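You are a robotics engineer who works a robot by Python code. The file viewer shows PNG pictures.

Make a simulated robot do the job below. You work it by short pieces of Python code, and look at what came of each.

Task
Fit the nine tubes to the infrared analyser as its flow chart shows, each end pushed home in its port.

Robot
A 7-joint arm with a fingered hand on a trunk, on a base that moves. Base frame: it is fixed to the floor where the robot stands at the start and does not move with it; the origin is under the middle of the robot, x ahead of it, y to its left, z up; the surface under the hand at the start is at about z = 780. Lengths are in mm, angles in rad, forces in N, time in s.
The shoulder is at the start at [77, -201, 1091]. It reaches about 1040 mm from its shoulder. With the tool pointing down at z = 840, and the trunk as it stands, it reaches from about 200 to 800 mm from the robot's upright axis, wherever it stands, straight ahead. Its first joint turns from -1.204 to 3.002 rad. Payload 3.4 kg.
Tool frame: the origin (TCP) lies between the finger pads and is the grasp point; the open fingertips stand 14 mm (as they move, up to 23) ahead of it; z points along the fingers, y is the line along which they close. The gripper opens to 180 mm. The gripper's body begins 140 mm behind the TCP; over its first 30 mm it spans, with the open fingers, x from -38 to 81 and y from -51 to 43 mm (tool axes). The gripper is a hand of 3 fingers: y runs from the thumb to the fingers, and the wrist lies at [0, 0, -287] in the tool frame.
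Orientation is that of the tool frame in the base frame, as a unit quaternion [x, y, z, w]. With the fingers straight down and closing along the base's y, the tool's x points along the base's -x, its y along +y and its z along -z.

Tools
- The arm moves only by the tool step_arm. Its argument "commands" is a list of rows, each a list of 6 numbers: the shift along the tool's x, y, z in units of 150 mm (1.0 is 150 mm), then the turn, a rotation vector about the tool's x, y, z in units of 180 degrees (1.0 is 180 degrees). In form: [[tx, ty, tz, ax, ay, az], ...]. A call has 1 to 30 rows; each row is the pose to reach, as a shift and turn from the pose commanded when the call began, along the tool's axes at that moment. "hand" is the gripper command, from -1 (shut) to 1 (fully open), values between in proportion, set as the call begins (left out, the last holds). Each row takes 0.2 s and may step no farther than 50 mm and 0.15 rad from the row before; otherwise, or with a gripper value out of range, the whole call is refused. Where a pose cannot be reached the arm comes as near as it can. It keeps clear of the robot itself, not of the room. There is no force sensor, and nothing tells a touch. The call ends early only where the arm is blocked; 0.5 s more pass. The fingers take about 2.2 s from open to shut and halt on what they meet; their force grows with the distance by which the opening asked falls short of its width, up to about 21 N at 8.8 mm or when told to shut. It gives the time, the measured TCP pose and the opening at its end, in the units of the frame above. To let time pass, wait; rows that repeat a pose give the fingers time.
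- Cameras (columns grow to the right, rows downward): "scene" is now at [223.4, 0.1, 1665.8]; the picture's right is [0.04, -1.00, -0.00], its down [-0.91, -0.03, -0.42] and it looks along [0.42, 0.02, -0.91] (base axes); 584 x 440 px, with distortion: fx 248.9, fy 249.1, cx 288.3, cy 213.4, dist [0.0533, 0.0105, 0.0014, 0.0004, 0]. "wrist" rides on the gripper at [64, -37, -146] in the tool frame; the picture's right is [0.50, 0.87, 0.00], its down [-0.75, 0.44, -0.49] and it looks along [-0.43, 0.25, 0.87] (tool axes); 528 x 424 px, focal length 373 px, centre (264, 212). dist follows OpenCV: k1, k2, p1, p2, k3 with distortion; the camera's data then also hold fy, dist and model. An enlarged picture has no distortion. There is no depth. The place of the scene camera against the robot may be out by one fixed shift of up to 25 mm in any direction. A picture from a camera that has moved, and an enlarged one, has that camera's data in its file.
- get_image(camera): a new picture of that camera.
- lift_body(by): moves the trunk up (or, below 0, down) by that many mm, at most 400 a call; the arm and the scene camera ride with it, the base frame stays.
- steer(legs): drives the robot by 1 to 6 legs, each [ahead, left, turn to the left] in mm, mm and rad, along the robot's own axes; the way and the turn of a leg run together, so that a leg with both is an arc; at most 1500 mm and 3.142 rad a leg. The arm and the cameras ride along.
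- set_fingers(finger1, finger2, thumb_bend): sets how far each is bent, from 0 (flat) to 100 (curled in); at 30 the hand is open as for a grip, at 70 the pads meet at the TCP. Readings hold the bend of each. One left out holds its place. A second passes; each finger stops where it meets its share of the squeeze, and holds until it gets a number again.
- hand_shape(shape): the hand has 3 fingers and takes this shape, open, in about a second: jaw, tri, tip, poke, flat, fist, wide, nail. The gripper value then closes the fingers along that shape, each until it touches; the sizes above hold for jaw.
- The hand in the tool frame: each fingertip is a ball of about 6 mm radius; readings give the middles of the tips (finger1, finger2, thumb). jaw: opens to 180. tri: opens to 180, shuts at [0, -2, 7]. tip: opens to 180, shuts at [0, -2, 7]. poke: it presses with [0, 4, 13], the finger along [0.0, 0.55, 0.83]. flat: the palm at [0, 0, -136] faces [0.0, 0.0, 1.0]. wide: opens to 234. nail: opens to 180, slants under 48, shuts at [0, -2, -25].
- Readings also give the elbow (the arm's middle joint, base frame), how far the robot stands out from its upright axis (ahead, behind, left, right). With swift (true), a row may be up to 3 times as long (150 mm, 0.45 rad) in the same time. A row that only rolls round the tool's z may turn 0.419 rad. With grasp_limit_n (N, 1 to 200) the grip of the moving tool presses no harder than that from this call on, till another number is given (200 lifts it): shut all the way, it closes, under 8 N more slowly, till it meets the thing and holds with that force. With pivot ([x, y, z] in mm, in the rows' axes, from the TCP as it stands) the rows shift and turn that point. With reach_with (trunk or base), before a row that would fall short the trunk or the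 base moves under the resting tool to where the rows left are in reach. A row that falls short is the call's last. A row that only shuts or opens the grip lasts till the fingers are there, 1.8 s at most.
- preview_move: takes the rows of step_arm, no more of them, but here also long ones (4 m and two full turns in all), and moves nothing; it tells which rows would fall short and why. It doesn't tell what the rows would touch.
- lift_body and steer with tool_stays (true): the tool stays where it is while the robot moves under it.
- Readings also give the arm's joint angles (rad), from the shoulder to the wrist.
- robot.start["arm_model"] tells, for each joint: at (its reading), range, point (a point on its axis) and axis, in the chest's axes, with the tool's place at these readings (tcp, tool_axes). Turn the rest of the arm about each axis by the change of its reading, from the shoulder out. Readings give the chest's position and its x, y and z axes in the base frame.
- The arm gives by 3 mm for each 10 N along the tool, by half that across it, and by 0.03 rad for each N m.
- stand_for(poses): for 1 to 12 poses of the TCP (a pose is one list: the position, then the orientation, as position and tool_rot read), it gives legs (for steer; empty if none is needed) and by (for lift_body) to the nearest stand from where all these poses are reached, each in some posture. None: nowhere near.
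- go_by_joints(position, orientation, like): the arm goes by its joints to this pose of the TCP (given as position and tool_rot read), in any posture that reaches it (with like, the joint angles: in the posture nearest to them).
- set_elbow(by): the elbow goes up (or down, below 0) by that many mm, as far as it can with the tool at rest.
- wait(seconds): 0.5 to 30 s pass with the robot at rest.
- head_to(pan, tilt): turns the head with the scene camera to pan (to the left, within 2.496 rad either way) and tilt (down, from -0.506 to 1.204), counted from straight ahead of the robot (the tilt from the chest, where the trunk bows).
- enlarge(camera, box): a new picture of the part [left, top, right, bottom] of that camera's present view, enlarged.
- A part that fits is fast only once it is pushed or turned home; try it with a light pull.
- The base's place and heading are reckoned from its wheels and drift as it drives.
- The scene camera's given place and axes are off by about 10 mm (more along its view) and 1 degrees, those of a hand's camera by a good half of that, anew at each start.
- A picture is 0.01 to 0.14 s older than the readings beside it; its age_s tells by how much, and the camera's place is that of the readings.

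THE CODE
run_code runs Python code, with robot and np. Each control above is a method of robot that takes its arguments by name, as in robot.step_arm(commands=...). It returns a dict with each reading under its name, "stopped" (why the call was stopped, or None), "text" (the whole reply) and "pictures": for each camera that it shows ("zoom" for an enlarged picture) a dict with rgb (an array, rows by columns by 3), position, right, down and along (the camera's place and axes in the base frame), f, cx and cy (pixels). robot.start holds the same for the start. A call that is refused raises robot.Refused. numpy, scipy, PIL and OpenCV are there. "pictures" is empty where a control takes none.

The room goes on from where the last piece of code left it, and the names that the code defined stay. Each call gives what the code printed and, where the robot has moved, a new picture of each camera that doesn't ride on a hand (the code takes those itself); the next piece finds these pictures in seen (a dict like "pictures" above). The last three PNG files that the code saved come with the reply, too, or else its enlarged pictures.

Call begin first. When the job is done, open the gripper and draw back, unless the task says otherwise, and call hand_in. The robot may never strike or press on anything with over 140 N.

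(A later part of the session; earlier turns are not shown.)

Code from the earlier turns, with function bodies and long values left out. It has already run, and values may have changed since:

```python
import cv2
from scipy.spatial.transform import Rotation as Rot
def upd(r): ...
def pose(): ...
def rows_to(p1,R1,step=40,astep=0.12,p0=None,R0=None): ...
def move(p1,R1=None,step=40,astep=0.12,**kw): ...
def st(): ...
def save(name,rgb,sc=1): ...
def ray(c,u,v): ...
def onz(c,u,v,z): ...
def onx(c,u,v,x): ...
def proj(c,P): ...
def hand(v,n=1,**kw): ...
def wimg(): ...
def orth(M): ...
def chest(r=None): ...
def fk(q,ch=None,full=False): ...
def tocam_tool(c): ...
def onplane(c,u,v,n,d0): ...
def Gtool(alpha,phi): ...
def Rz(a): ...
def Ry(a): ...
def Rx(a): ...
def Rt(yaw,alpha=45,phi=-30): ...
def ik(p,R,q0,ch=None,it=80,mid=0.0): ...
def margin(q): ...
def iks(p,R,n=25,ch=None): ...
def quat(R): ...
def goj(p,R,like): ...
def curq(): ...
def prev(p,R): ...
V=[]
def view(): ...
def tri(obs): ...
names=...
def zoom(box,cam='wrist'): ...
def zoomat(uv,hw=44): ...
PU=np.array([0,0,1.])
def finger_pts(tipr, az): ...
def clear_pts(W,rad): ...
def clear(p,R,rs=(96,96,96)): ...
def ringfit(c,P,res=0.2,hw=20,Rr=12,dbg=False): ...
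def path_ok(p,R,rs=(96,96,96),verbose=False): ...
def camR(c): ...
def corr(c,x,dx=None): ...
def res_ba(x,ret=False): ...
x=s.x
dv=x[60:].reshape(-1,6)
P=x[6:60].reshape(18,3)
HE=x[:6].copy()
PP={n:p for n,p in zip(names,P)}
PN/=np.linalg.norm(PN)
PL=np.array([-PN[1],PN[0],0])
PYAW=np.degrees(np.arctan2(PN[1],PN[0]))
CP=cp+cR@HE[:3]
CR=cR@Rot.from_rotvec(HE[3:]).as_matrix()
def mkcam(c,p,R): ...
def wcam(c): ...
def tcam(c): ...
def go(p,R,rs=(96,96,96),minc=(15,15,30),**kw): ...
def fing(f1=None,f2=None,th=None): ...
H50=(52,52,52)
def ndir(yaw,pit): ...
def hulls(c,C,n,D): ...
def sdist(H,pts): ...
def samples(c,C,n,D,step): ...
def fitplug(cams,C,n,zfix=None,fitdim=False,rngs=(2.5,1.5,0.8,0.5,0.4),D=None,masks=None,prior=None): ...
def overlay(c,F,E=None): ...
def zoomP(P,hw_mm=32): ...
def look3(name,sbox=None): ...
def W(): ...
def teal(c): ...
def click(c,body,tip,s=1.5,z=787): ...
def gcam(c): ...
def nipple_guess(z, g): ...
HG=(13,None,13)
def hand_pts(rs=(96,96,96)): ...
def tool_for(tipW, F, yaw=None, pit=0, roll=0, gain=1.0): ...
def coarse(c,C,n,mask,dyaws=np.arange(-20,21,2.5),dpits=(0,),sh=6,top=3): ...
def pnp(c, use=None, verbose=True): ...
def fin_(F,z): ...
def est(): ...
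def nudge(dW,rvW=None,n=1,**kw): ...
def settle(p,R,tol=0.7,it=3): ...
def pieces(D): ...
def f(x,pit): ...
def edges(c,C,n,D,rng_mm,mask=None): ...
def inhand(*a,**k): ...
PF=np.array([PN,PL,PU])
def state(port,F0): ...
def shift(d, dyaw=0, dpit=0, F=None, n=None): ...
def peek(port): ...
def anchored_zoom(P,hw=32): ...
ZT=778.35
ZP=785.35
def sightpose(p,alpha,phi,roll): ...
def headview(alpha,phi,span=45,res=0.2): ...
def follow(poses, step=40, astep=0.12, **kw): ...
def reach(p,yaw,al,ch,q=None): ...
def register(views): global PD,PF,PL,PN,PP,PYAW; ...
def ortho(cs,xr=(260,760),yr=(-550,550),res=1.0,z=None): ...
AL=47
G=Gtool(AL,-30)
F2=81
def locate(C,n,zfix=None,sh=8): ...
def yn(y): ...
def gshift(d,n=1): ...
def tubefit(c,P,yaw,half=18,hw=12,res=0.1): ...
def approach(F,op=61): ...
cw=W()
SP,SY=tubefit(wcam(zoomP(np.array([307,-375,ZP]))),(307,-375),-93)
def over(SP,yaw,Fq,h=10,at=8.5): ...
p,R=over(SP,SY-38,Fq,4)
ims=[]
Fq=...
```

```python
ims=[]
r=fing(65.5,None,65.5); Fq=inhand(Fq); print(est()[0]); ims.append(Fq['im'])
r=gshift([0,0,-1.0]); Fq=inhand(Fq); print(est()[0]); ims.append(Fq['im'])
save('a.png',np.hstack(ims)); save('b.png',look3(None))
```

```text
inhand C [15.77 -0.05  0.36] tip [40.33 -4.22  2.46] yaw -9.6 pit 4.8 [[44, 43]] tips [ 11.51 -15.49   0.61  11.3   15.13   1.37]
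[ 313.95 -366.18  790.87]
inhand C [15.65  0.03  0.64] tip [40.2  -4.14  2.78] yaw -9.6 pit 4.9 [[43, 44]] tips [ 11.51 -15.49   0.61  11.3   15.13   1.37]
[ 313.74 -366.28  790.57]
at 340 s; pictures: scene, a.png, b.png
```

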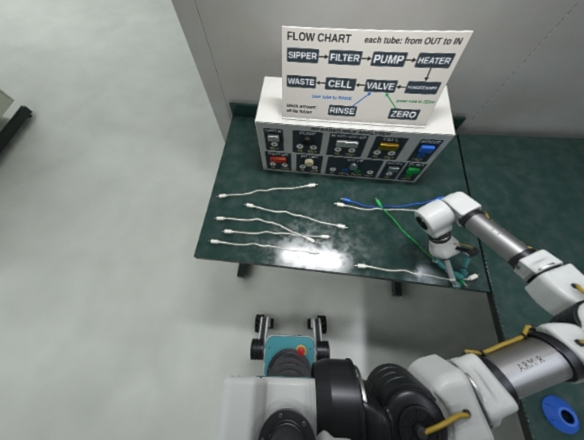

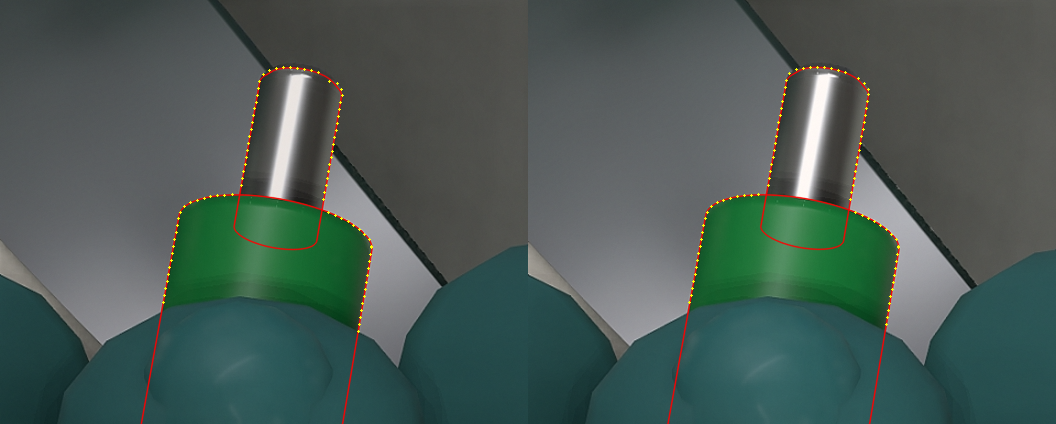

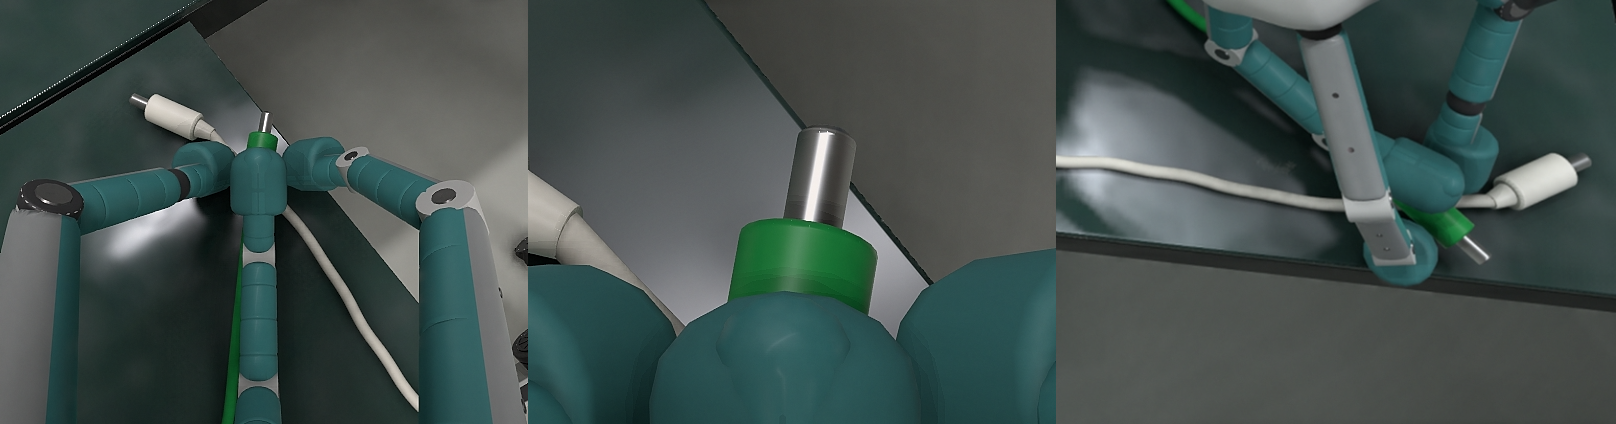

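```python
ims=[]
for b in (66.5,67.5,68.5):
    r=fing(b,None,b); Fq=inhand(Fq); print(b,r['bend'],est()[0]); ims.append(Fq['im'])
r=gshift([0,0,8],n=2); Fq=inhand(Fq); ims.append(Fq['im'])
for b1,b2 in ((69.5,69),(70.5,69.5)):
    r=fing(b1,None,b2); Fq=inhand(Fq); print(b1,b2,r['bend'],r['fingertips']); ims.append(Fq['im'])
save('a.png',np.vstack([np.hstack(ims[:3]),np.hstack(ims[3:])]),0.7)
```

```text
inhand C [15.62 -0.94  0.69] tip [40.16 -5.16  2.88] yaw -9.8 pit 5.0 [[44, 43]] tips [ 11.4  -13.75  -0.17  10.71  13.3   -0.4 ]
66.5 [66.0, 81.0, 66.0] [ 314.16 -366.87  790.9 ]
inhand C [15.08 -0.38  0.99] tip [39.86 -3.09  2.92] yaw -6.2 pit 4.4 [[41, 44]] tips [  9.62 -11.08  -0.06   9.27  11.14   0.17]
67.5 [67.0, 81.0, 67.0] [ 314.16 -366.87  790.9 ]
inhand C [14.83 -2.38 -1.64] tip [39.79 -2.11 -0.23] yaw 0.6 pit 3.2 [[35, 43]] tips [ 11.24 -12.34  -3.88   8.36   8.86  -0.96]
68.5 [66.0, 81.0, 68.0] [ 314.14 -366.67  791.21]
inhand C [14.58 -2.36 -1.44] tip [39.52 -2.49  0.36] yaw -0.3 pit 4.1 [[35, 44]] tips [ 10.05 -12.19  -4.16   8.36   8.86  -0.96]
inhand C [14.97 -0.4   1.2 ] tip [39.89  1.07  2.68] yaw 3.4 pit 3.4 [[40, 42]] tips [ 11.21 -10.09  -0.76   8.63   9.    -2.48]
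69.5 69 [67.0, 81.0, 69.0] [[11.7, 4.9, 8.2], [20.0, -11.0, -16.2], [-0.5, -10.1, 7.7]]
inhand C [ 8.91 -3.9   7.03] tip [32.56 -8.69 13.55] yaw -11.4 pit 15.1 [[42, 46]] tips [ 10.26 -10.08  -3.28   8.13   7.06  -1.72]
70.5 69.5 [68.0, 80.0, 69.0] [[9.6, 6.1, 9.4], [17.7, -9.5, -15.1], [0.6, -8.5, 6.8]]
at 347 s; pictures: scene, a.png
```

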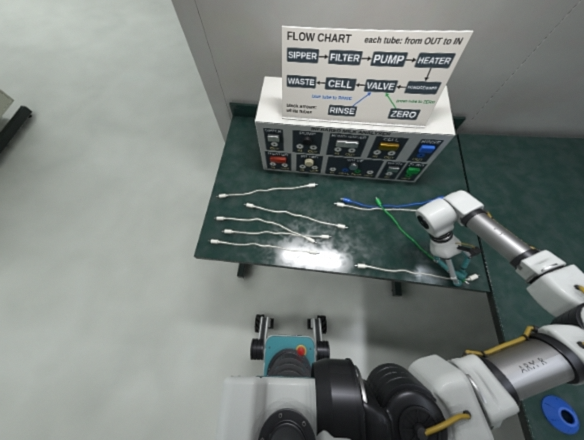

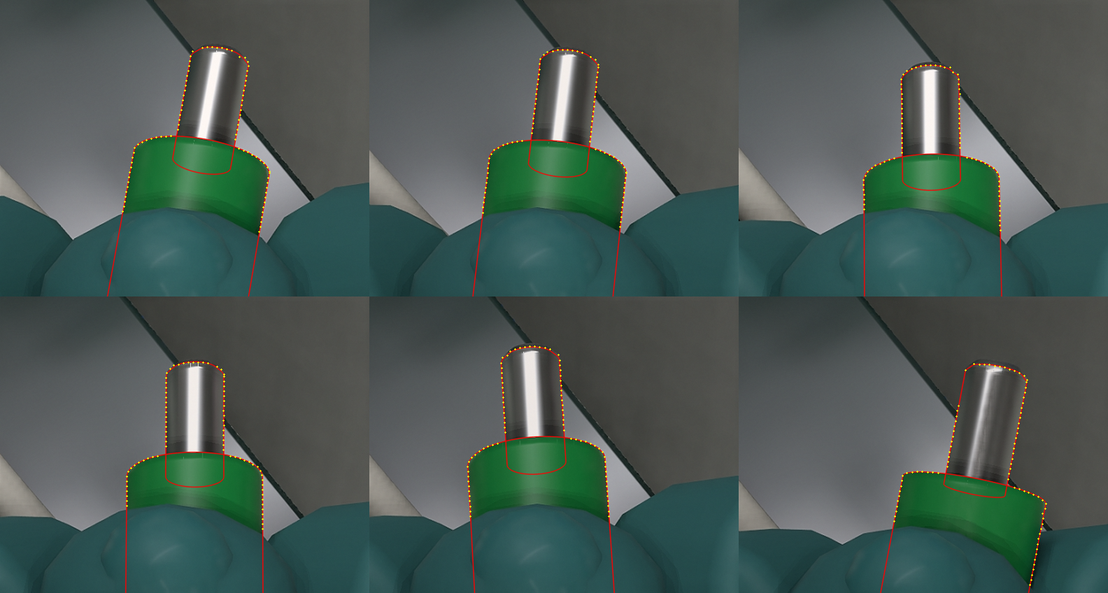

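```python
ims=[]
gshift([3,0,-8],n=3)
for b in (68,66.5,65): r=fing(b,None,b)
Fq=inhand(dict(C=np.array([12,-2,1.]),n=ndir(-0.1,0.1))); ims.append(Fq['im']); print(est()[0])
save('a.png',np.hstack([Fq['im'],look3(None)]),0.75)
```

```text
inhand C [ 9.09  2.57 -3.74] tip [32.81 -0.67  3.46] yaw -7.8 pit 16.7 [[2, 48]] tips [ 10.8  -15.04   0.23  11.36  15.13   1.3 ]
[ 311.74 -368.6   790.9 ]
at 354 s; pictures: scene, a.png
```

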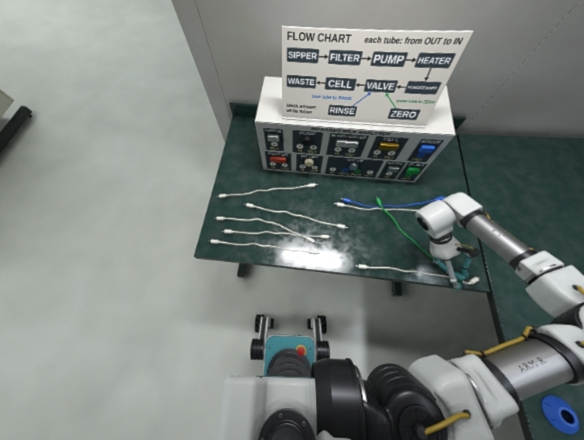

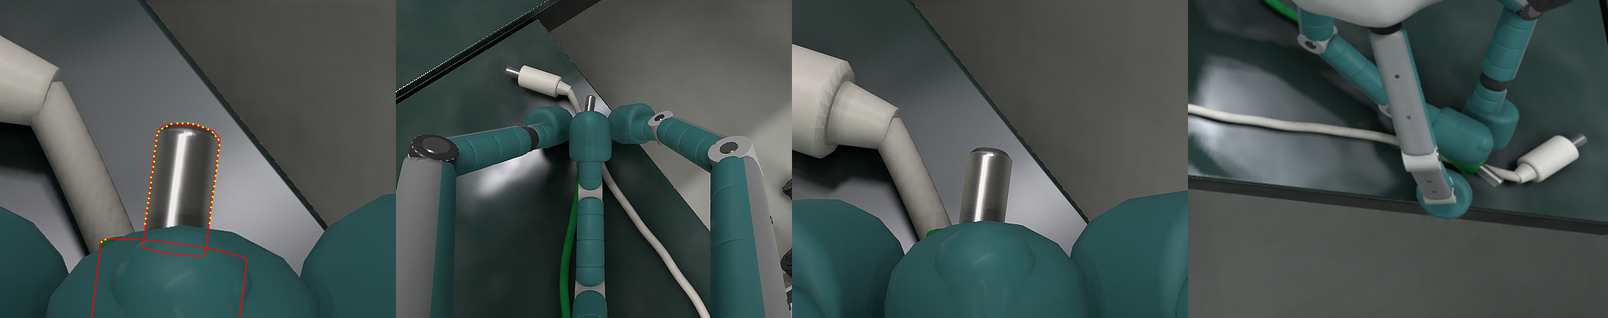

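```python
gshift([-5,1.5,-1]); 
for b in (66,67): r=fing(b,None,b)
Fq=inhand(dict(C=np.array([13,0.5,-3.]),n=ndir(-0.1,0.25)))
gshift([0,0,25],n=4); Fq=inhand(Fq)
follow([(np.array([380,-310,850.]),Rt(-110,AL)),(np.array([470,-290,860.]),Rt(-60,AL)),(np.array([520,-260,860.]),Rt(-45,AL))],step=20,astep=0.1); st()
Fq=inhand(Fq); cw=W(); save('a.png',np.hstack([cv2.resize(cw['rgb'],(622,500)),ortho([cw],(450,700),(-420,-120),0.5,z=ZT+2.5)]))
```

```text
inhand C [11.42  0.32  1.69] tip [35.78 -3.6   5.69] yaw -9.1 pit 9.2 [[30, 46]] tips [  8.81 -10.41  -1.49   9.7   11.42  -0.39]
inhand C [11.22  0.35  1.67] tip [35.35 -3.72  6.77] yaw -9.6 pit 11.8 [[29, 50]] tips [  8.41 -10.18  -1.05   9.7   11.42  -0.39]
t 363.6 pos [521.5, -260.4, 864.5] q [0.739, -0.566, 0.363, 0.049] w 7.2 J [2.066, 1.309, -2.019, 2.077, -2.299, 1.454, 0.585] elbow [137.3, -363.0, 1167.3]
inhand C [10.8   0.52  2.11] tip [34.28 -3.12  9.88] yaw -8.8 pit 18.1 [[28, 36]] tips [  8.41 -10.18  -1.05   9.7   11.42  -0.39]
at 365 s; pictures: scene, a.png
```

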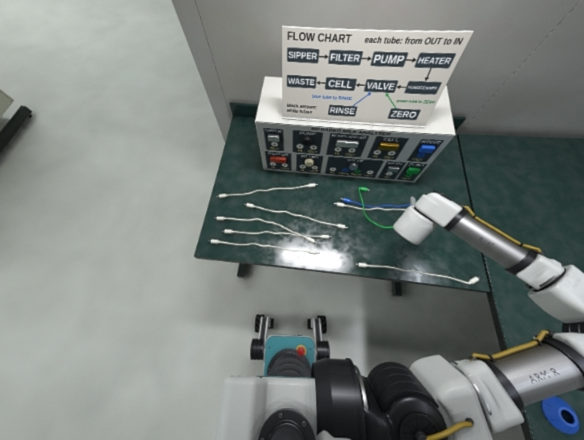

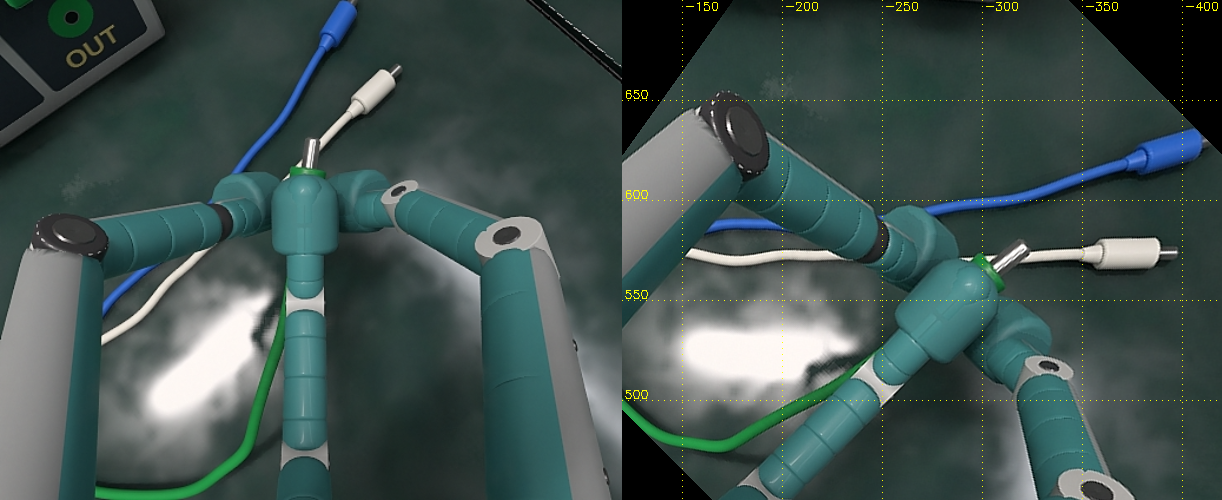

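```python
go((520,-250,880),Rt(-45,AL),HG)
SP,SY=tubefit(wcam(zoomP(np.array([572,-328,ZP]))),(572,-328),-88,half=12)
p,R=over(SP,SY+48,Fq,2.5,at=Fq['C'][0]-3)
follow([(p+[0,0,20],R),(p,R)],step=12,astep=0.1); print(settle(p,R,tol=0.6)); Fq=inhand(Fq); print(p,est()[0]); ims=[Fq['im']]
gshift([0,0,-2]); Fq=inhand(Fq); ims.append(Fq['im'])
for b in (66,65): r=fing(b,None,b)
Fq=inhand(Fq); ims.append(Fq['im']); print(est()[0])
save('a.png',np.hstack(ims+[wimg()['rgb']]),0.75)
```

```text
tube [ 571.95 -328.    780.85] yaw -85.8 dia 5.1 inl 0.88
[-0.18  0.04  0.01]
inhand C [13.24 -3.16 -2.38] tip [ 35.44 -10.18   6.71] yaw -17.6 pit 21.3 [[15, 11]] tips [  9.58 -12.78  -0.09   9.11  12.04   0.42]
[ 565.05 -323.86  791.67] [ 565.23 -323.91  791.67]
inhand C [ 9.84 -1.28  4.15] tip [ 31.58 -11.87  10.51] yaw -26.0 pit 14.7 [[25, 45]] tips [  9.58 -12.78  -0.09   9.11  12.04   0.42]
inhand C [12.51 -2.63  4.1 ] tip [ 32.96 -16.21   8.86] yaw -33.6 pit 11.0 [[27, 33]] tips [ 11.07 -15.48   0.75  10.95  15.34   0.91]
[ 564.99 -324.3   790.27]
at 375 s; pictures: scene, a.png
```

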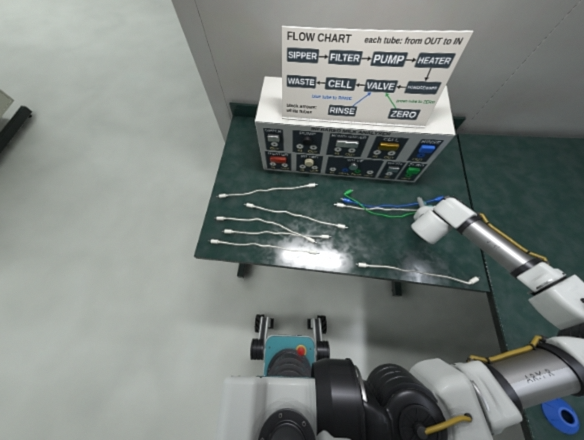

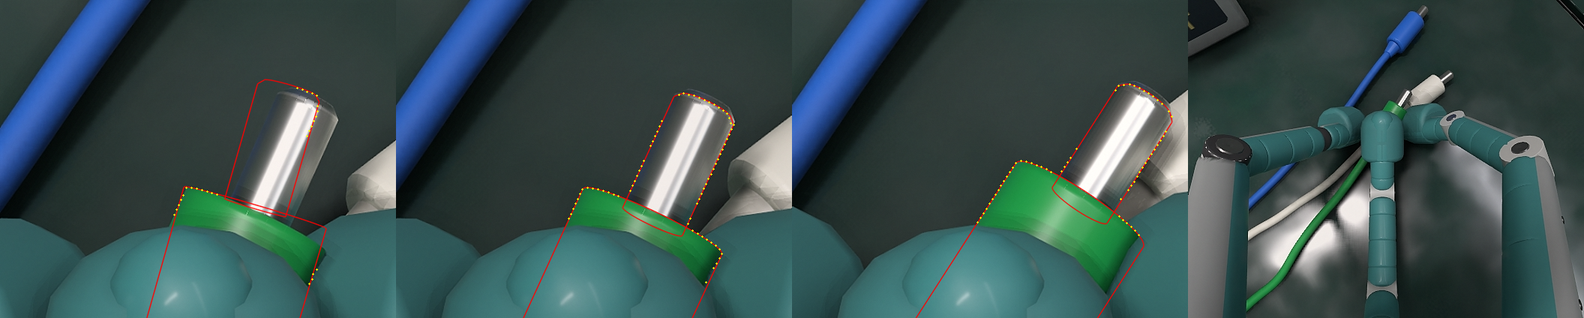

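```python
GE=np.array([14.5,0.2,0.3])
def align(Fq,tgt=None,pit=-2,amin=41,amax=58,it=3,zmin=789.3):
    tgt=GE if tgt is None else tgt
    for i in range(it):
        pe,Re=est(); RG=Re@G; Cw=pe+RG@Fq['C']; nw=RG@Fq['n']; yw=np.degrees(np.arctan2(nw[1],nw[0])); pw=np.degrees(np.arcsin(nw[2]))
        hp=np.clip(pw-pit,AL-amax,AL-amin); RG2=Rz(yw)@Ry(-hp); p2=Cw-RG2@tgt; p2[2]=max(p2[2],zmin)
        rv=Rot.from_matrix(RG2@RG.T).as_rotvec(); d=p2-pe
        print('  plug world',Cw,'yaw %.1f pit %.1f'%(yw,pw),'move',d,np.degrees(rv))
        if np.abs(d).max()<0.6 and np.linalg.norm(rv)<0.04: break
        nudge(d,rv,n=int(max(1,np.ceil(np.linalg.norm(rv)/0.08),np.ceil(np.linalg.norm(d)/5))))
        Fq=inhand(dict(C=RG2.T@(Cw-p2),n=RG2.T@nw))
    return Fq
fing(63.5,None,63.5); Fq=inhand(Fq)
Fq=align(Fq); save('a.png',np.hstack([Fq['im'],look3(None)]),0.75)
```

```text
inhand C [13.5  -4.24  1.91] tip [ 33.67 -18.18   6.8 ] yaw -34.6 pit 11.3 [[31, 45]] tips [ 12.02 -18.99   2.19  12.41  18.81   2.27]
  plug world [ 573.04 -335.87  792.14] yaw -72.3 pit 11.1 move [3.53 2.04 0.06] [ -5.19  -3.37 -34.64]
inhand C [12.1  -0.01  9.74] tip [35.7  -4.54 16.61] yaw -10.9 pit 16.0 [[26, 10]] tips [ 12.02 -18.99   2.19  12.41  18.81   2.27]
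  plug world [ 572.71 -332.65  799.91] yaw -83.6 pit 21.9 move [1.55 3.78 9.13] [  0.02  -0.14 -11.21]
inhand C [13.47  2.09  4.37] tip [36.03 -0.06 14.92] yaw -5.4 pit 25.0 [[24, 15]] tips [ 12.02 -18.99   2.19  12.41  18.81   2.27]
  plug world [ 574.31 -330.76  803.28] yaw -89.3 pit 30.7 move [3.15 1.73 3.88] [-0.22 -0.14 -5.65]
inhand C [22.09  1.98 -4.18] tip [44.01  1.21  7.81] yaw -2.0 pit 28.7 [[15, 22]] tips [ 12.02 -18.99   2.19  12.41  18.81   2.27]
at 380 s; pictures: scene, a.png
```

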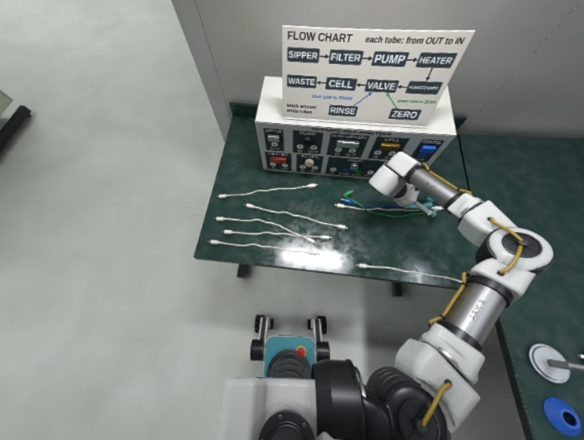

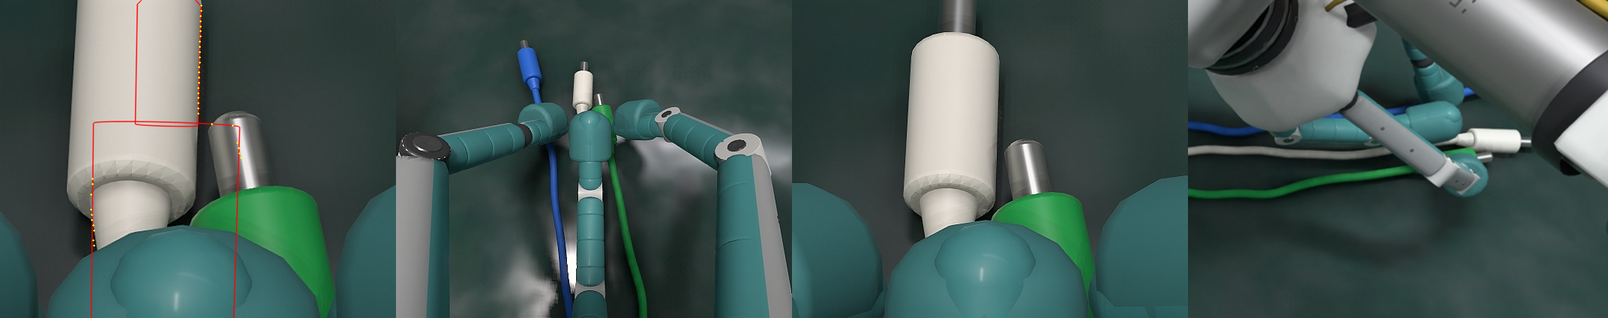

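```python
nudge([0,0,70],n=4); fing(50,None,50); fing(None,45,None)
def survey(ps,R=None):
    vs=[]
    for p in ps:
        go(p,Rt(0,60) if R is None else R,(52,63,52)); c=W(); c['fm']=cv2.dilate((teal(c)|FM).astype(np.uint8),np.ones((5,5)))>0; vs.append(c)
    return vs
go((520,-280,950),Rt(-30,55),H50)
FM=np.zeros((424,528),bool); FM[120:,:60]=True; FM[130:,465:]=True; FM[130:225,:160]=True; FM[120:215,360:]=True; FM[280:,235:285]=True
vs=survey([(500,-350,1000),(500,-180,1000),(500,-20,1000)])
save('a.png',ortho(vs,(260,740),(-520,200),0.7))
```

```text
Traceback (most recent call last):
  File "code64", line 11, in <module>
    save('a.png',ortho(vs,(260,740),(-520,200),0.7))
                 ~~~~~^^^^^^^^^^^^^^^^^^^^^^^^^^^^^
  File "code48", line 10, in ortho
    if 'fm' in c: cost=cost+1000*cv2.remap(c['fm'].astype(np.uint8),uv[...,0],uv[...,1],cv2.INTER_NEAREST)
                            ~~~~^~~~~~~~~~~~~~~~~~~~~~~~~~~~~~~~~~~~~~~~~~~~~~~~~~~~~~~~~~~~~~~~~~~~~~~~~~
OverflowError: Python integer 1000 out of bounds for uint8
at 391 s; pictures: scene
```

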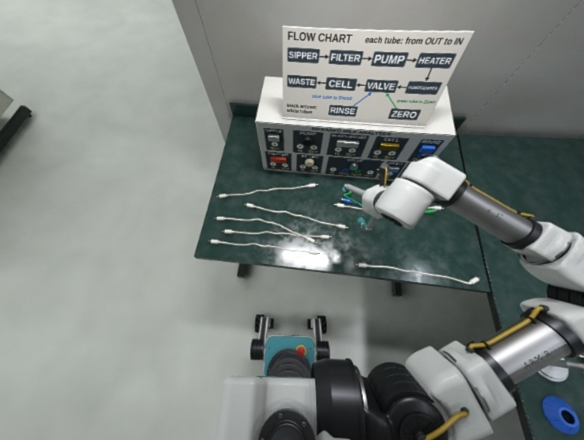

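```python
def ortho(cs,xr=(260,760),yr=(-550,550),res=1.0,z=None):
    z=ZP-2 if z is None else z
    xs=np.arange(xr[1],xr[0],-res); ys=np.arange(yr[1],yr[0],-res); Y,X=np.meshgrid(ys,xs); Wp=np.c_[X.ravel(),Y.ravel(),np.full(X.size,z)]
    out=np.zeros(X.shape+(3,),np.uint8); best=np.full(X.shape,1e9)
    for c in cs:
        uv=proj(c,Wp).reshape(X.shape+(2,)).astype(np.float32)-0.5; h,w=c['rgb'].shape[:2]
        im=cv2.remap(c['rgb'],uv[...,0],uv[...,1],cv2.INTER_CUBIC)
        cost=np.hypot(uv[...,0]-w/2,uv[...,1]-h/2)+1e9*((uv[...,0]<0)|(uv[...,0]>w-1)|(uv[...,1]<0)|(uv[...,1]>h-1)|(((Wp-c['position'])@c['along']).reshape(X.shape)<0))
        if 'fm' in c: cost=cost+1000.*cv2.remap(c['fm'].astype(np.float32),uv[...,0],uv[...,1],cv2.INTER_NEAREST)
        m=cost<best; out[m]=im[m]; best[m]=cost[m]
    for x_ in range(int(np.ceil(xr[0]/50))*50,xr[1],50):
        i=int((xr[1]-x_)/res); 
        if i<len(xs): out[i,::6]=(255,255,0); cv2.putText(out,str(x_),(2,i-2),0,0.4,(255,255,0),1)
    for y_ in range(int(np.ceil(yr[0]/50))*50,yr[1],50):
        j=int((yr[1]-y_)/res)
        if j<len(ys): out[::6,j]=(255,255,0); cv2.putText(out,str(y_),(j+2,10),0,0.4,(255,255,0),1)
    return out
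save('a.png',ortho(vs,(260,740),(-520,200),0.7)); save('b.png',vs[0]['rgb'])
```

```text
at 391 s; pictures: a.png, b.png
```

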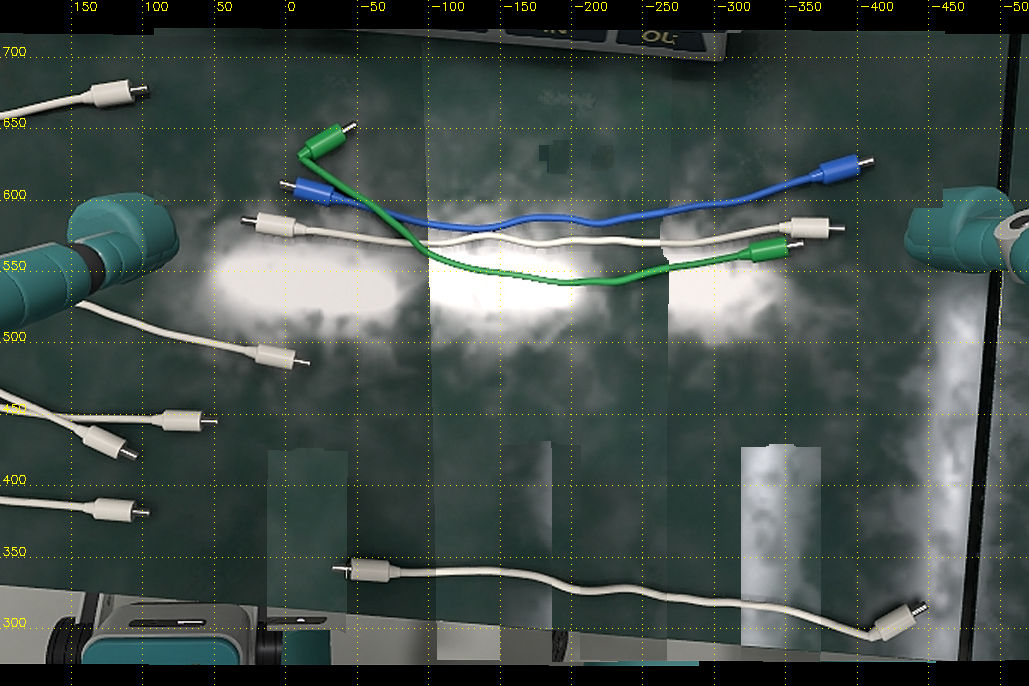

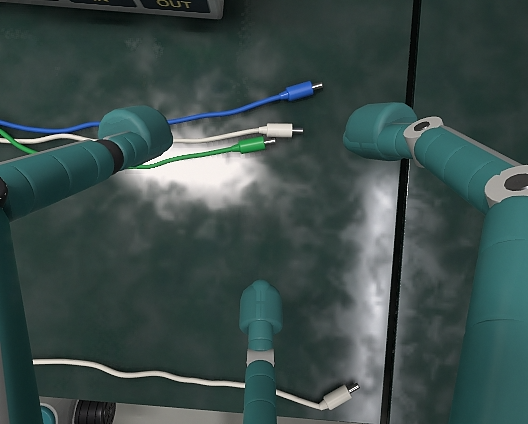

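```python
fing(60,F2,60); fing(68,None,68)
R=Rt(0,AL); p=np.array([549,-208,790.3])
go(p+[0,0,40],R,HG); follow([(p+[0,0,3],R)],step=12); settle(p,R,tol=0.8)
follow([(p+[-110,0,0],R)],step=12); st(); nudge([15,0,60],n=4)
fing(50,None,50); fing(None,45,None)
vs=survey([(480,-280,1000),(480,-60,1000)])
save('a.png',ortho(vs,(260,740),(-520,200),0.8))
```

```text
t 401.1 pos [436.9, -206.9, 791.7] q [0.897, -0.243, 0.356, -0.097] w 4.0 J [1.511, 1.81, -1.676, 2.285, -2.285, 0.695, -0.23] elbow [-42.4, -384.3, 1129.3]
at 409 s; pictures: scene, a.png
```

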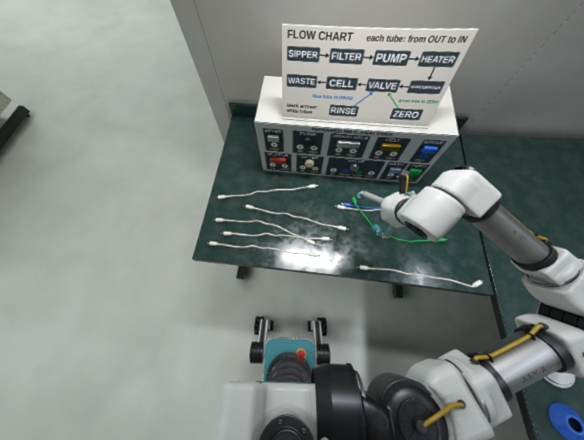

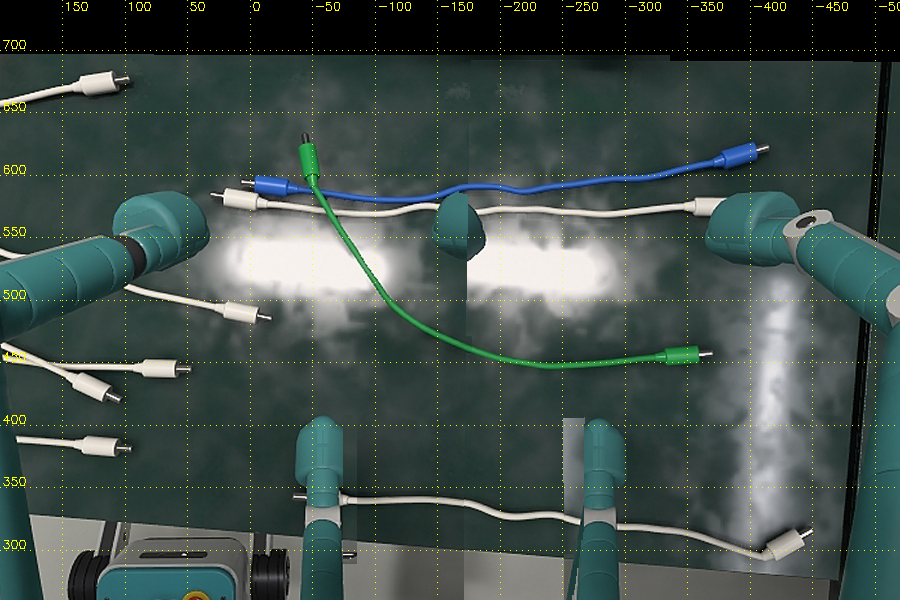

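```python
LOG=[]
class Bad(Exception): pass
def ih(F0,need=(18,20),**k):
    F=inhand(F0,**k); LOG.append(F['im'])
    if F['inl'][0][0]<need[0] or F['inl'][0][1]<need[1]: raise Bad('poor fit')
    return F
def show(extra=(),n=4,sc=0.7,name='a.png'):
    ims=[cv2.resize(i,(528,424)) for i in (LOG[-n:] if n else [])+list(extra)]
    while len(ims)>3 and len(ims)%3: ims.append(np.zeros_like(ims[0]))
    save(name,np.hstack(ims) if len(ims)<=3 else np.vstack([np.hstack(ims[i:i+3]) for i in range(0,len(ims),3)]),sc); LOG.clear()
X1=np.array([1,0,0.]); GC=np.array([15,0.2,-5.4])
def hover(P,yaw,h=70):
    RG=Rz(yaw); return np.array([P[0],P[1],ZP+h])-RG@np.array([22,0,0.]),RG@G.T
def find(P,yaw,h=75,sh=10):
    p,R=hover(P,yaw,h); go(p,R,(52,63,52),minc=(8,5,20)); F=locate([P[0],P[1],ZP],yn(yaw),sh=sh); LOG.append(F['im'])
    if F['inl'][0][0]<60: raise Bad('poor table fit')
    return F
def approach(F,op=62):
    RG=Rz(F['yaw']); R=RG@G.T; p=F['C']-RG@GC
    fing(op,F2,op)
    ok=path_ok(p+[0,0,30],R,HG); assert ok[0]>8 and ok[2]>15 and ok[3]<3,ok
    follow([(p+[0,0,30],R)],step=25); follow([(p+[0,0,4],R)],step=10); settle(p+[0,0,2],R,tol=1.2,it=2)
    Fq=ih(dict(C=GC-[0,0,2],n=X1))
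    for i in range(3):
        d=Fq['C']-GC
        if np.abs(d).max()>7: raise Bad('far off')
        if np.abs(d).max()<0.7: break
        gshift(d); Fq=ih(dict(C=GC,n=Fq['n']))
    return Fq
def weak(Fq,bs=(65,66.3,67.5),lift=25):
    for b in bs: fing(b,None,b)
    gshift([0,0,lift],n=4); return ih(dict(C=GC-[0.5,0,0],n=ndir(0,0.05)))
try:
    F=find((456,-345),-88)
    SP,SY=tubefit(wcam(zoomP(np.array([571,-305,ZP]))),(571,-305),-85,half=14)
    Fq=approach(F); Fq=weak(Fq)
    p,R=over(SP,SY+45,Fq,22,at=Fq['C'][0]-5.5)
    follow([(np.array([520,-335,825.]),Rt(-60,AL)),(p+[20,5,0],R),(p,R)],step=15,astep=0.08); Fq=ih(Fq)
finally: show([wimg()['rgb']],n=2)
```

```text
plug [ 455.2  -344.11  785.34] yaw -85.6 pit -0.0 [[124, 44]]
tube [ 570.89 -305.01  780.85] yaw -81.9 dia 5.5 inl 1.00
inhand C [13.83  1.26 -8.19] tip [38.83  1.11 -8.08] yaw -0.3 pit 0.2 [[17, 43]] tips [ 13.36 -21.13   3.85  14.29  21.07   1.84]
Traceback (most recent call last):
  File "code67", line 37, in <module>
    Fq=approach(F); Fq=weak(Fq)
  File "code67", line 24, in approach
    Fq=ih(dict(C=GC-[0,0,2],n=X1))
  File "code67", line 6, in ih
    if F['inl'][0][0]<need[0] or F['inl'][0][1]<need[1]: raise Bad('poor fit')
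                                                         ^^^^^^^^^^^^^^^^^^^^^
Bad: poor fit
at 417 s; pictures: scene, a.png
```

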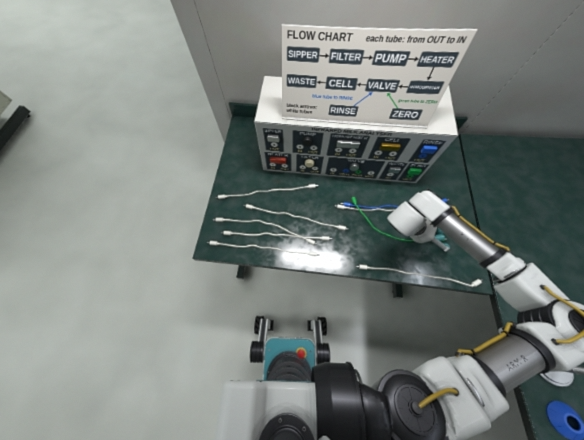

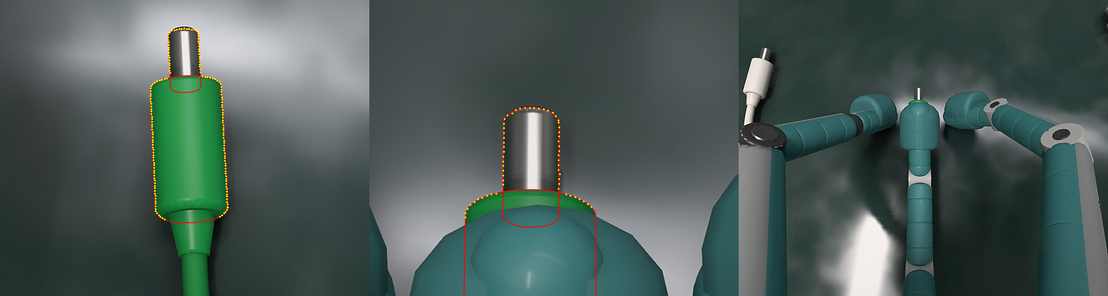

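```python
F2=80.3
def ih(F0,need=(13,20),**k):
    F=inhand(F0,**k); LOG.append(F['im'])
    if F['inl'][0][0]<need[0] or F['inl'][0][1]<need[1]: raise Bad('poor fit')
    return F
def centre(Fq,tgt,it=3,tol=0.7):
    for i in range(it):
        d=Fq['C']-tgt
        if np.abs(d).max()>8: raise Bad('far off')
        if np.abs(d).max()<tol: break
        gshift(d); Fq=ih(dict(C=tgt,n=Fq['n']))
    return Fq
try:
    fing(None,F2,None); Fq=centre(ih(dict(C=GC-[1,-1,3],n=X1)),GC); Fq=weak(Fq)
    p,R=over(SP,SY+45,Fq,22,at=Fq['C'][0]-5.5)
    follow([(np.array([520,-335,825.]),Rt(-60,AL)),(p+[20,5,0],R),(p,R)],step=15,astep=0.08); Fq=ih(Fq)
finally: show([wimg()['rgb']],n=2)
```

```text
inhand C [13.99  1.03 -8.22] tip [38.99  0.86 -8.12] yaw -0.4 pit 0.2 [[26, 41]] tips [ 13.36 -21.13   3.85  14.29  21.07   1.84]
inhand C [14.8   0.11 -5.64] tip [39.8  -0.05 -5.59] yaw -0.4 pit 0.1 [[33, 41]] tips [ 13.36 -21.13   3.85  14.29  21.07   1.84]
inhand C [14.15 -0.39 -6.  ] tip [39.09 -1.44 -4.6 ] yaw -2.4 pit 3.2 [[30, 44]] tips [  9.36 -11.18  -0.71  10.04  10.71  -1.03]
inhand C [14.16 -0.39 -5.84] tip [39.05 -1.37 -3.73] yaw -2.2 pit 4.8 [[30, 37]] tips [  9.36 -11.18  -0.71  10.04  10.71  -1.03]
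at 427 s; pictures: scene, a.png
```

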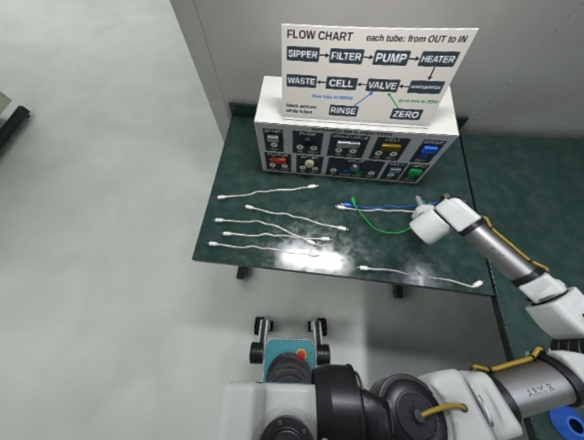

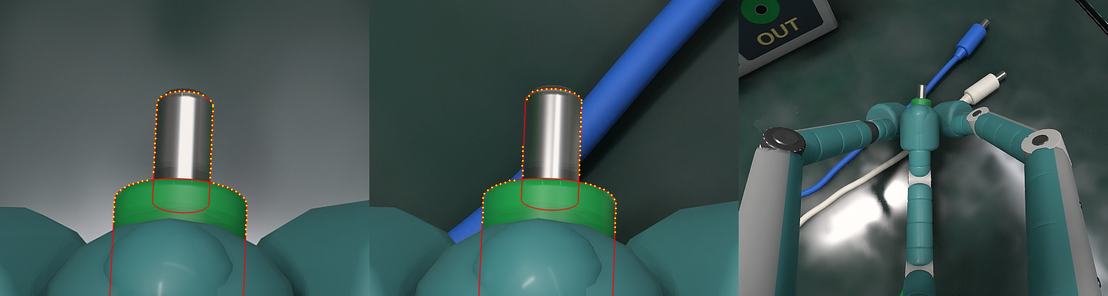

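```python
try:
    p,R=over(SP,SY+45,Fq,-1.5,at=Fq['C'][0]-5.5)
    follow([(p+[0,0,5],R)],step=8); settle(p+[0,0,4],R,tol=0.6); nudge(p-est()[0]); print(est()[0],p); Fq=ih(Fq)
    fing(65.8,None,65.8); Fq=ih(Fq); print(est()[0])
    for i in range(3):
        pe=est()[0]; dz=Fq['C'][2]-4*Fq['n'][2]-0.3
        if abs(dz)<0.7 or pe[2]+dz<787.5: break
        gshift([np.clip(Fq['C'][0]-15,-1.5,1.5),0,dz]); Fq=ih(dict(C=Fq['C']-[0,0,dz],n=Fq['n'])); print(est()[0])
finally: show([wimg()['rgb']],n=5)
```

```text
[ 564.69 -299.5   794.6 ] [ 564.05 -299.65  795.16]
inhand C [13.9  -0.37 -5.61] tip [38.86 -1.36 -4.62] yaw -2.3 pit 2.2 [[27, 44]] tips [  9.36 -11.18  -0.71  10.04  10.71  -1.03]
inhand C [13.27 -2.7  -4.17] tip [38.15 -3.9  -2.06] yaw -2.8 pit 4.8 [[31, 46]] tips [ 10.1  -15.61   0.67  11.78  15.55   1.55]
[ 564.62 -299.79  794.3 ]
inhand C [14.15 -2.2   0.39] tip [39.03 -3.33  2.55] yaw -2.6 pit 5.0 [[39, 45]] tips [ 10.1  -15.61   0.67  11.78  15.55   1.55]
[ 563.69 -299.98  790.81]
at 433 s; pictures: scene, a.png
```

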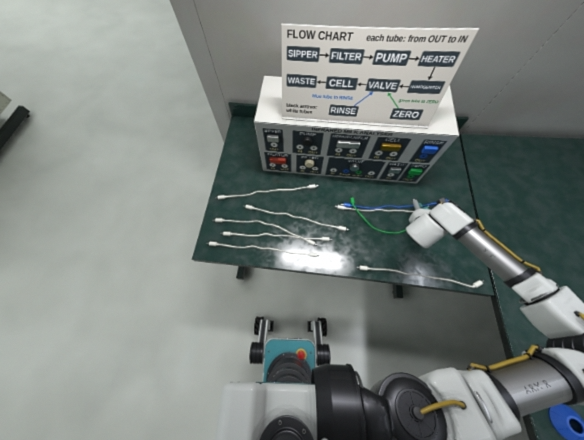

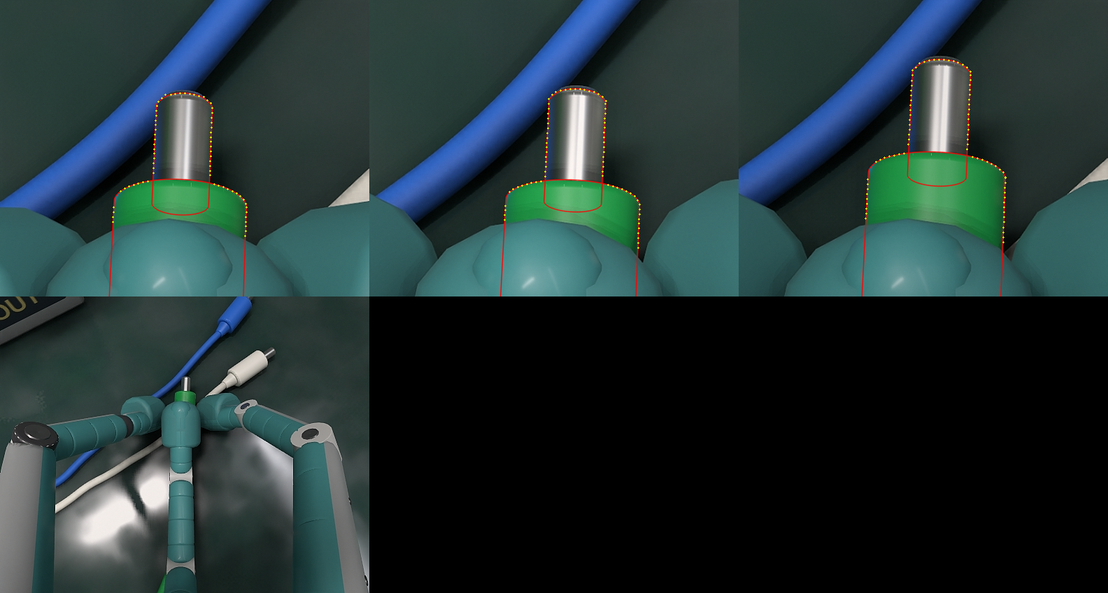

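```python
def state(port,F0,need=(13,15)):
    F=ih(F0,need=need); c,ob,dx=pnp(W()); R=camR(c)@CR.T; p=c['position']-R@CP
    RG=R@G; tip=p+RG@(F['C']+24.6*F['n']); n=RG@F['n']
    F.update(p=p,R=R,tipW=tip,nW=n,rel=PF@(tip-PP[port]),ang=np.degrees([np.arctan2(n@PL,n@PN),np.arcsin(n[2])]),c=c,nob=len(ob))
    print('  tip rel port (in,left,up)',F['rel'],'yaw,pitch',F['ang']); return F
def tool_for(tipW,F,amax=53):
    pit=min(F['pit'],amax-AL)
    A=Rz(F['yaw'])@Ry(-pit); RG=Rz(PYAW)@A.T
    return np.array(tipW)-RG@F['tip'],RG@G.T
try:
    gshift([-0.8,-1.8,0])
    for b in (66.5,67.3,68): fing(b,None,b)
    Fq=ih(Fq); gshift([0,0,30],n=4); Fq=ih(Fq)
    p,R=tool_for(PP['zout']-28*PN,Fq); print(np.array(path_ok(p,R,HG)))
    follow([(p-40*PN+[0,0,5],R),(p,R)],step=15,astep=0.08); upd(robot.wait(seconds=0.5)); Fq=state('zout',Fq)
finally: show([wimg()['rgb']],n=2)
```

```text
inhand C [13.92 -0.58  0.66] tip [38.8  -0.44  3.05] yaw 0.3 pit 5.5 [[38, 45]] tips [10.14 -9.83 -1.76  8.86  9.28 -1.99]
inhand C [13.82 -0.47  0.57] tip [38.65 -1.    3.38] yaw -1.2 pit 6.5 [[40, 36]] tips [  9.28 -10.07  -2.56   9.01  10.19  -0.35]
[ 34.17  36.41 154.9    0.     0.61]
inhand C [13.7  -0.39  0.6 ] tip [38.45 -1.2   4.02] yaw -1.9 pit 7.9 [[41, 38]] tips [  9.28 -10.07  -2.56   9.01  10.19  -0.35]
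  tip rel port (in,left,up) [-30.28   1.38  -0.92] yaw,pitch [-0.5  1.9]
at 441 s; pictures: scene, a.png
```

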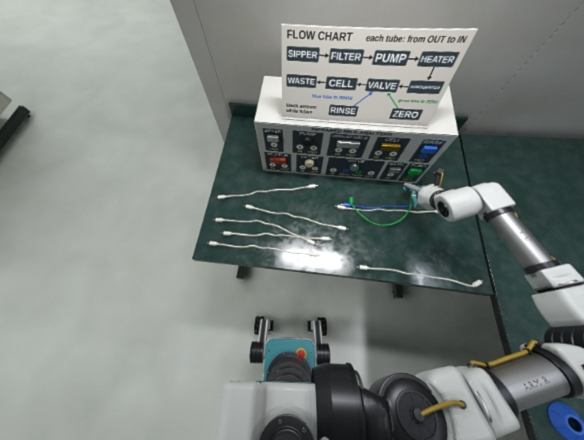

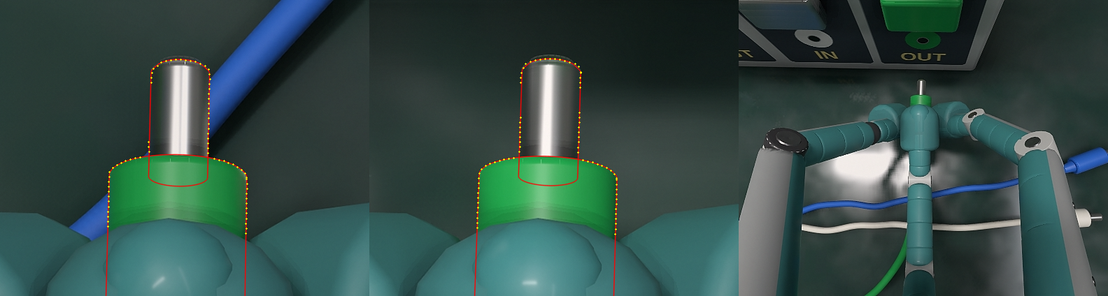

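```python
print(len(x),P.shape)
A_=P-P.mean(0); n0=np.linalg.svd(A_)[2][2]; n0*=np.sign(n0[0]); n0[2]=0; n0/=np.linalg.norm(n0); l0=np.array([-n0[1],n0[0],0]); O0=P[names.index('vin')]
RES=0.25; LL=np.arange(300,-350,-RES); UU=np.arange(225,-52,-RES); Lg,Ug=np.meshgrid(LL,UU)
Wp=(O0+Lg[...,None]*l0+Ug[...,None]*PU).reshape(-1,3); stack=[]
for i,c in enumerate(V[:len(dv)]):
    cc=corr(c,HE,dv[i]); uv=proj(cc,Wp).reshape(Lg.shape+(2,)).astype(np.float32)-0.5
    im=cv2.remap(c['rgb'],uv[...,0],uv[...,1],cv2.INTER_CUBIC).astype(np.float32)
    m=cv2.dilate(teal(c).astype(np.uint8),np.ones((9,9))); m[65:,:45]=1; m[60:,465:]=1; m[:2]=1;m[-2:]=1;m[:,:2]=1;m[:,-2:]=1
    bad=cv2.remap(m,uv[...,0],uv[...,1],cv2.INTER_NEAREST,borderMode=cv2.BORDER_CONSTANT,borderValue=1)>0
    im[bad]=np.nan; stack.append(im)
import warnings; warnings.simplefilter('ignore')
ORT=np.nan_to_num(np.nanmedian(np.array(stack),0)).astype(np.uint8); del stack
save('a.png',ORT,0.5)
```

```text
126 (18, 3)
at 441 s; pictures: a.png
```

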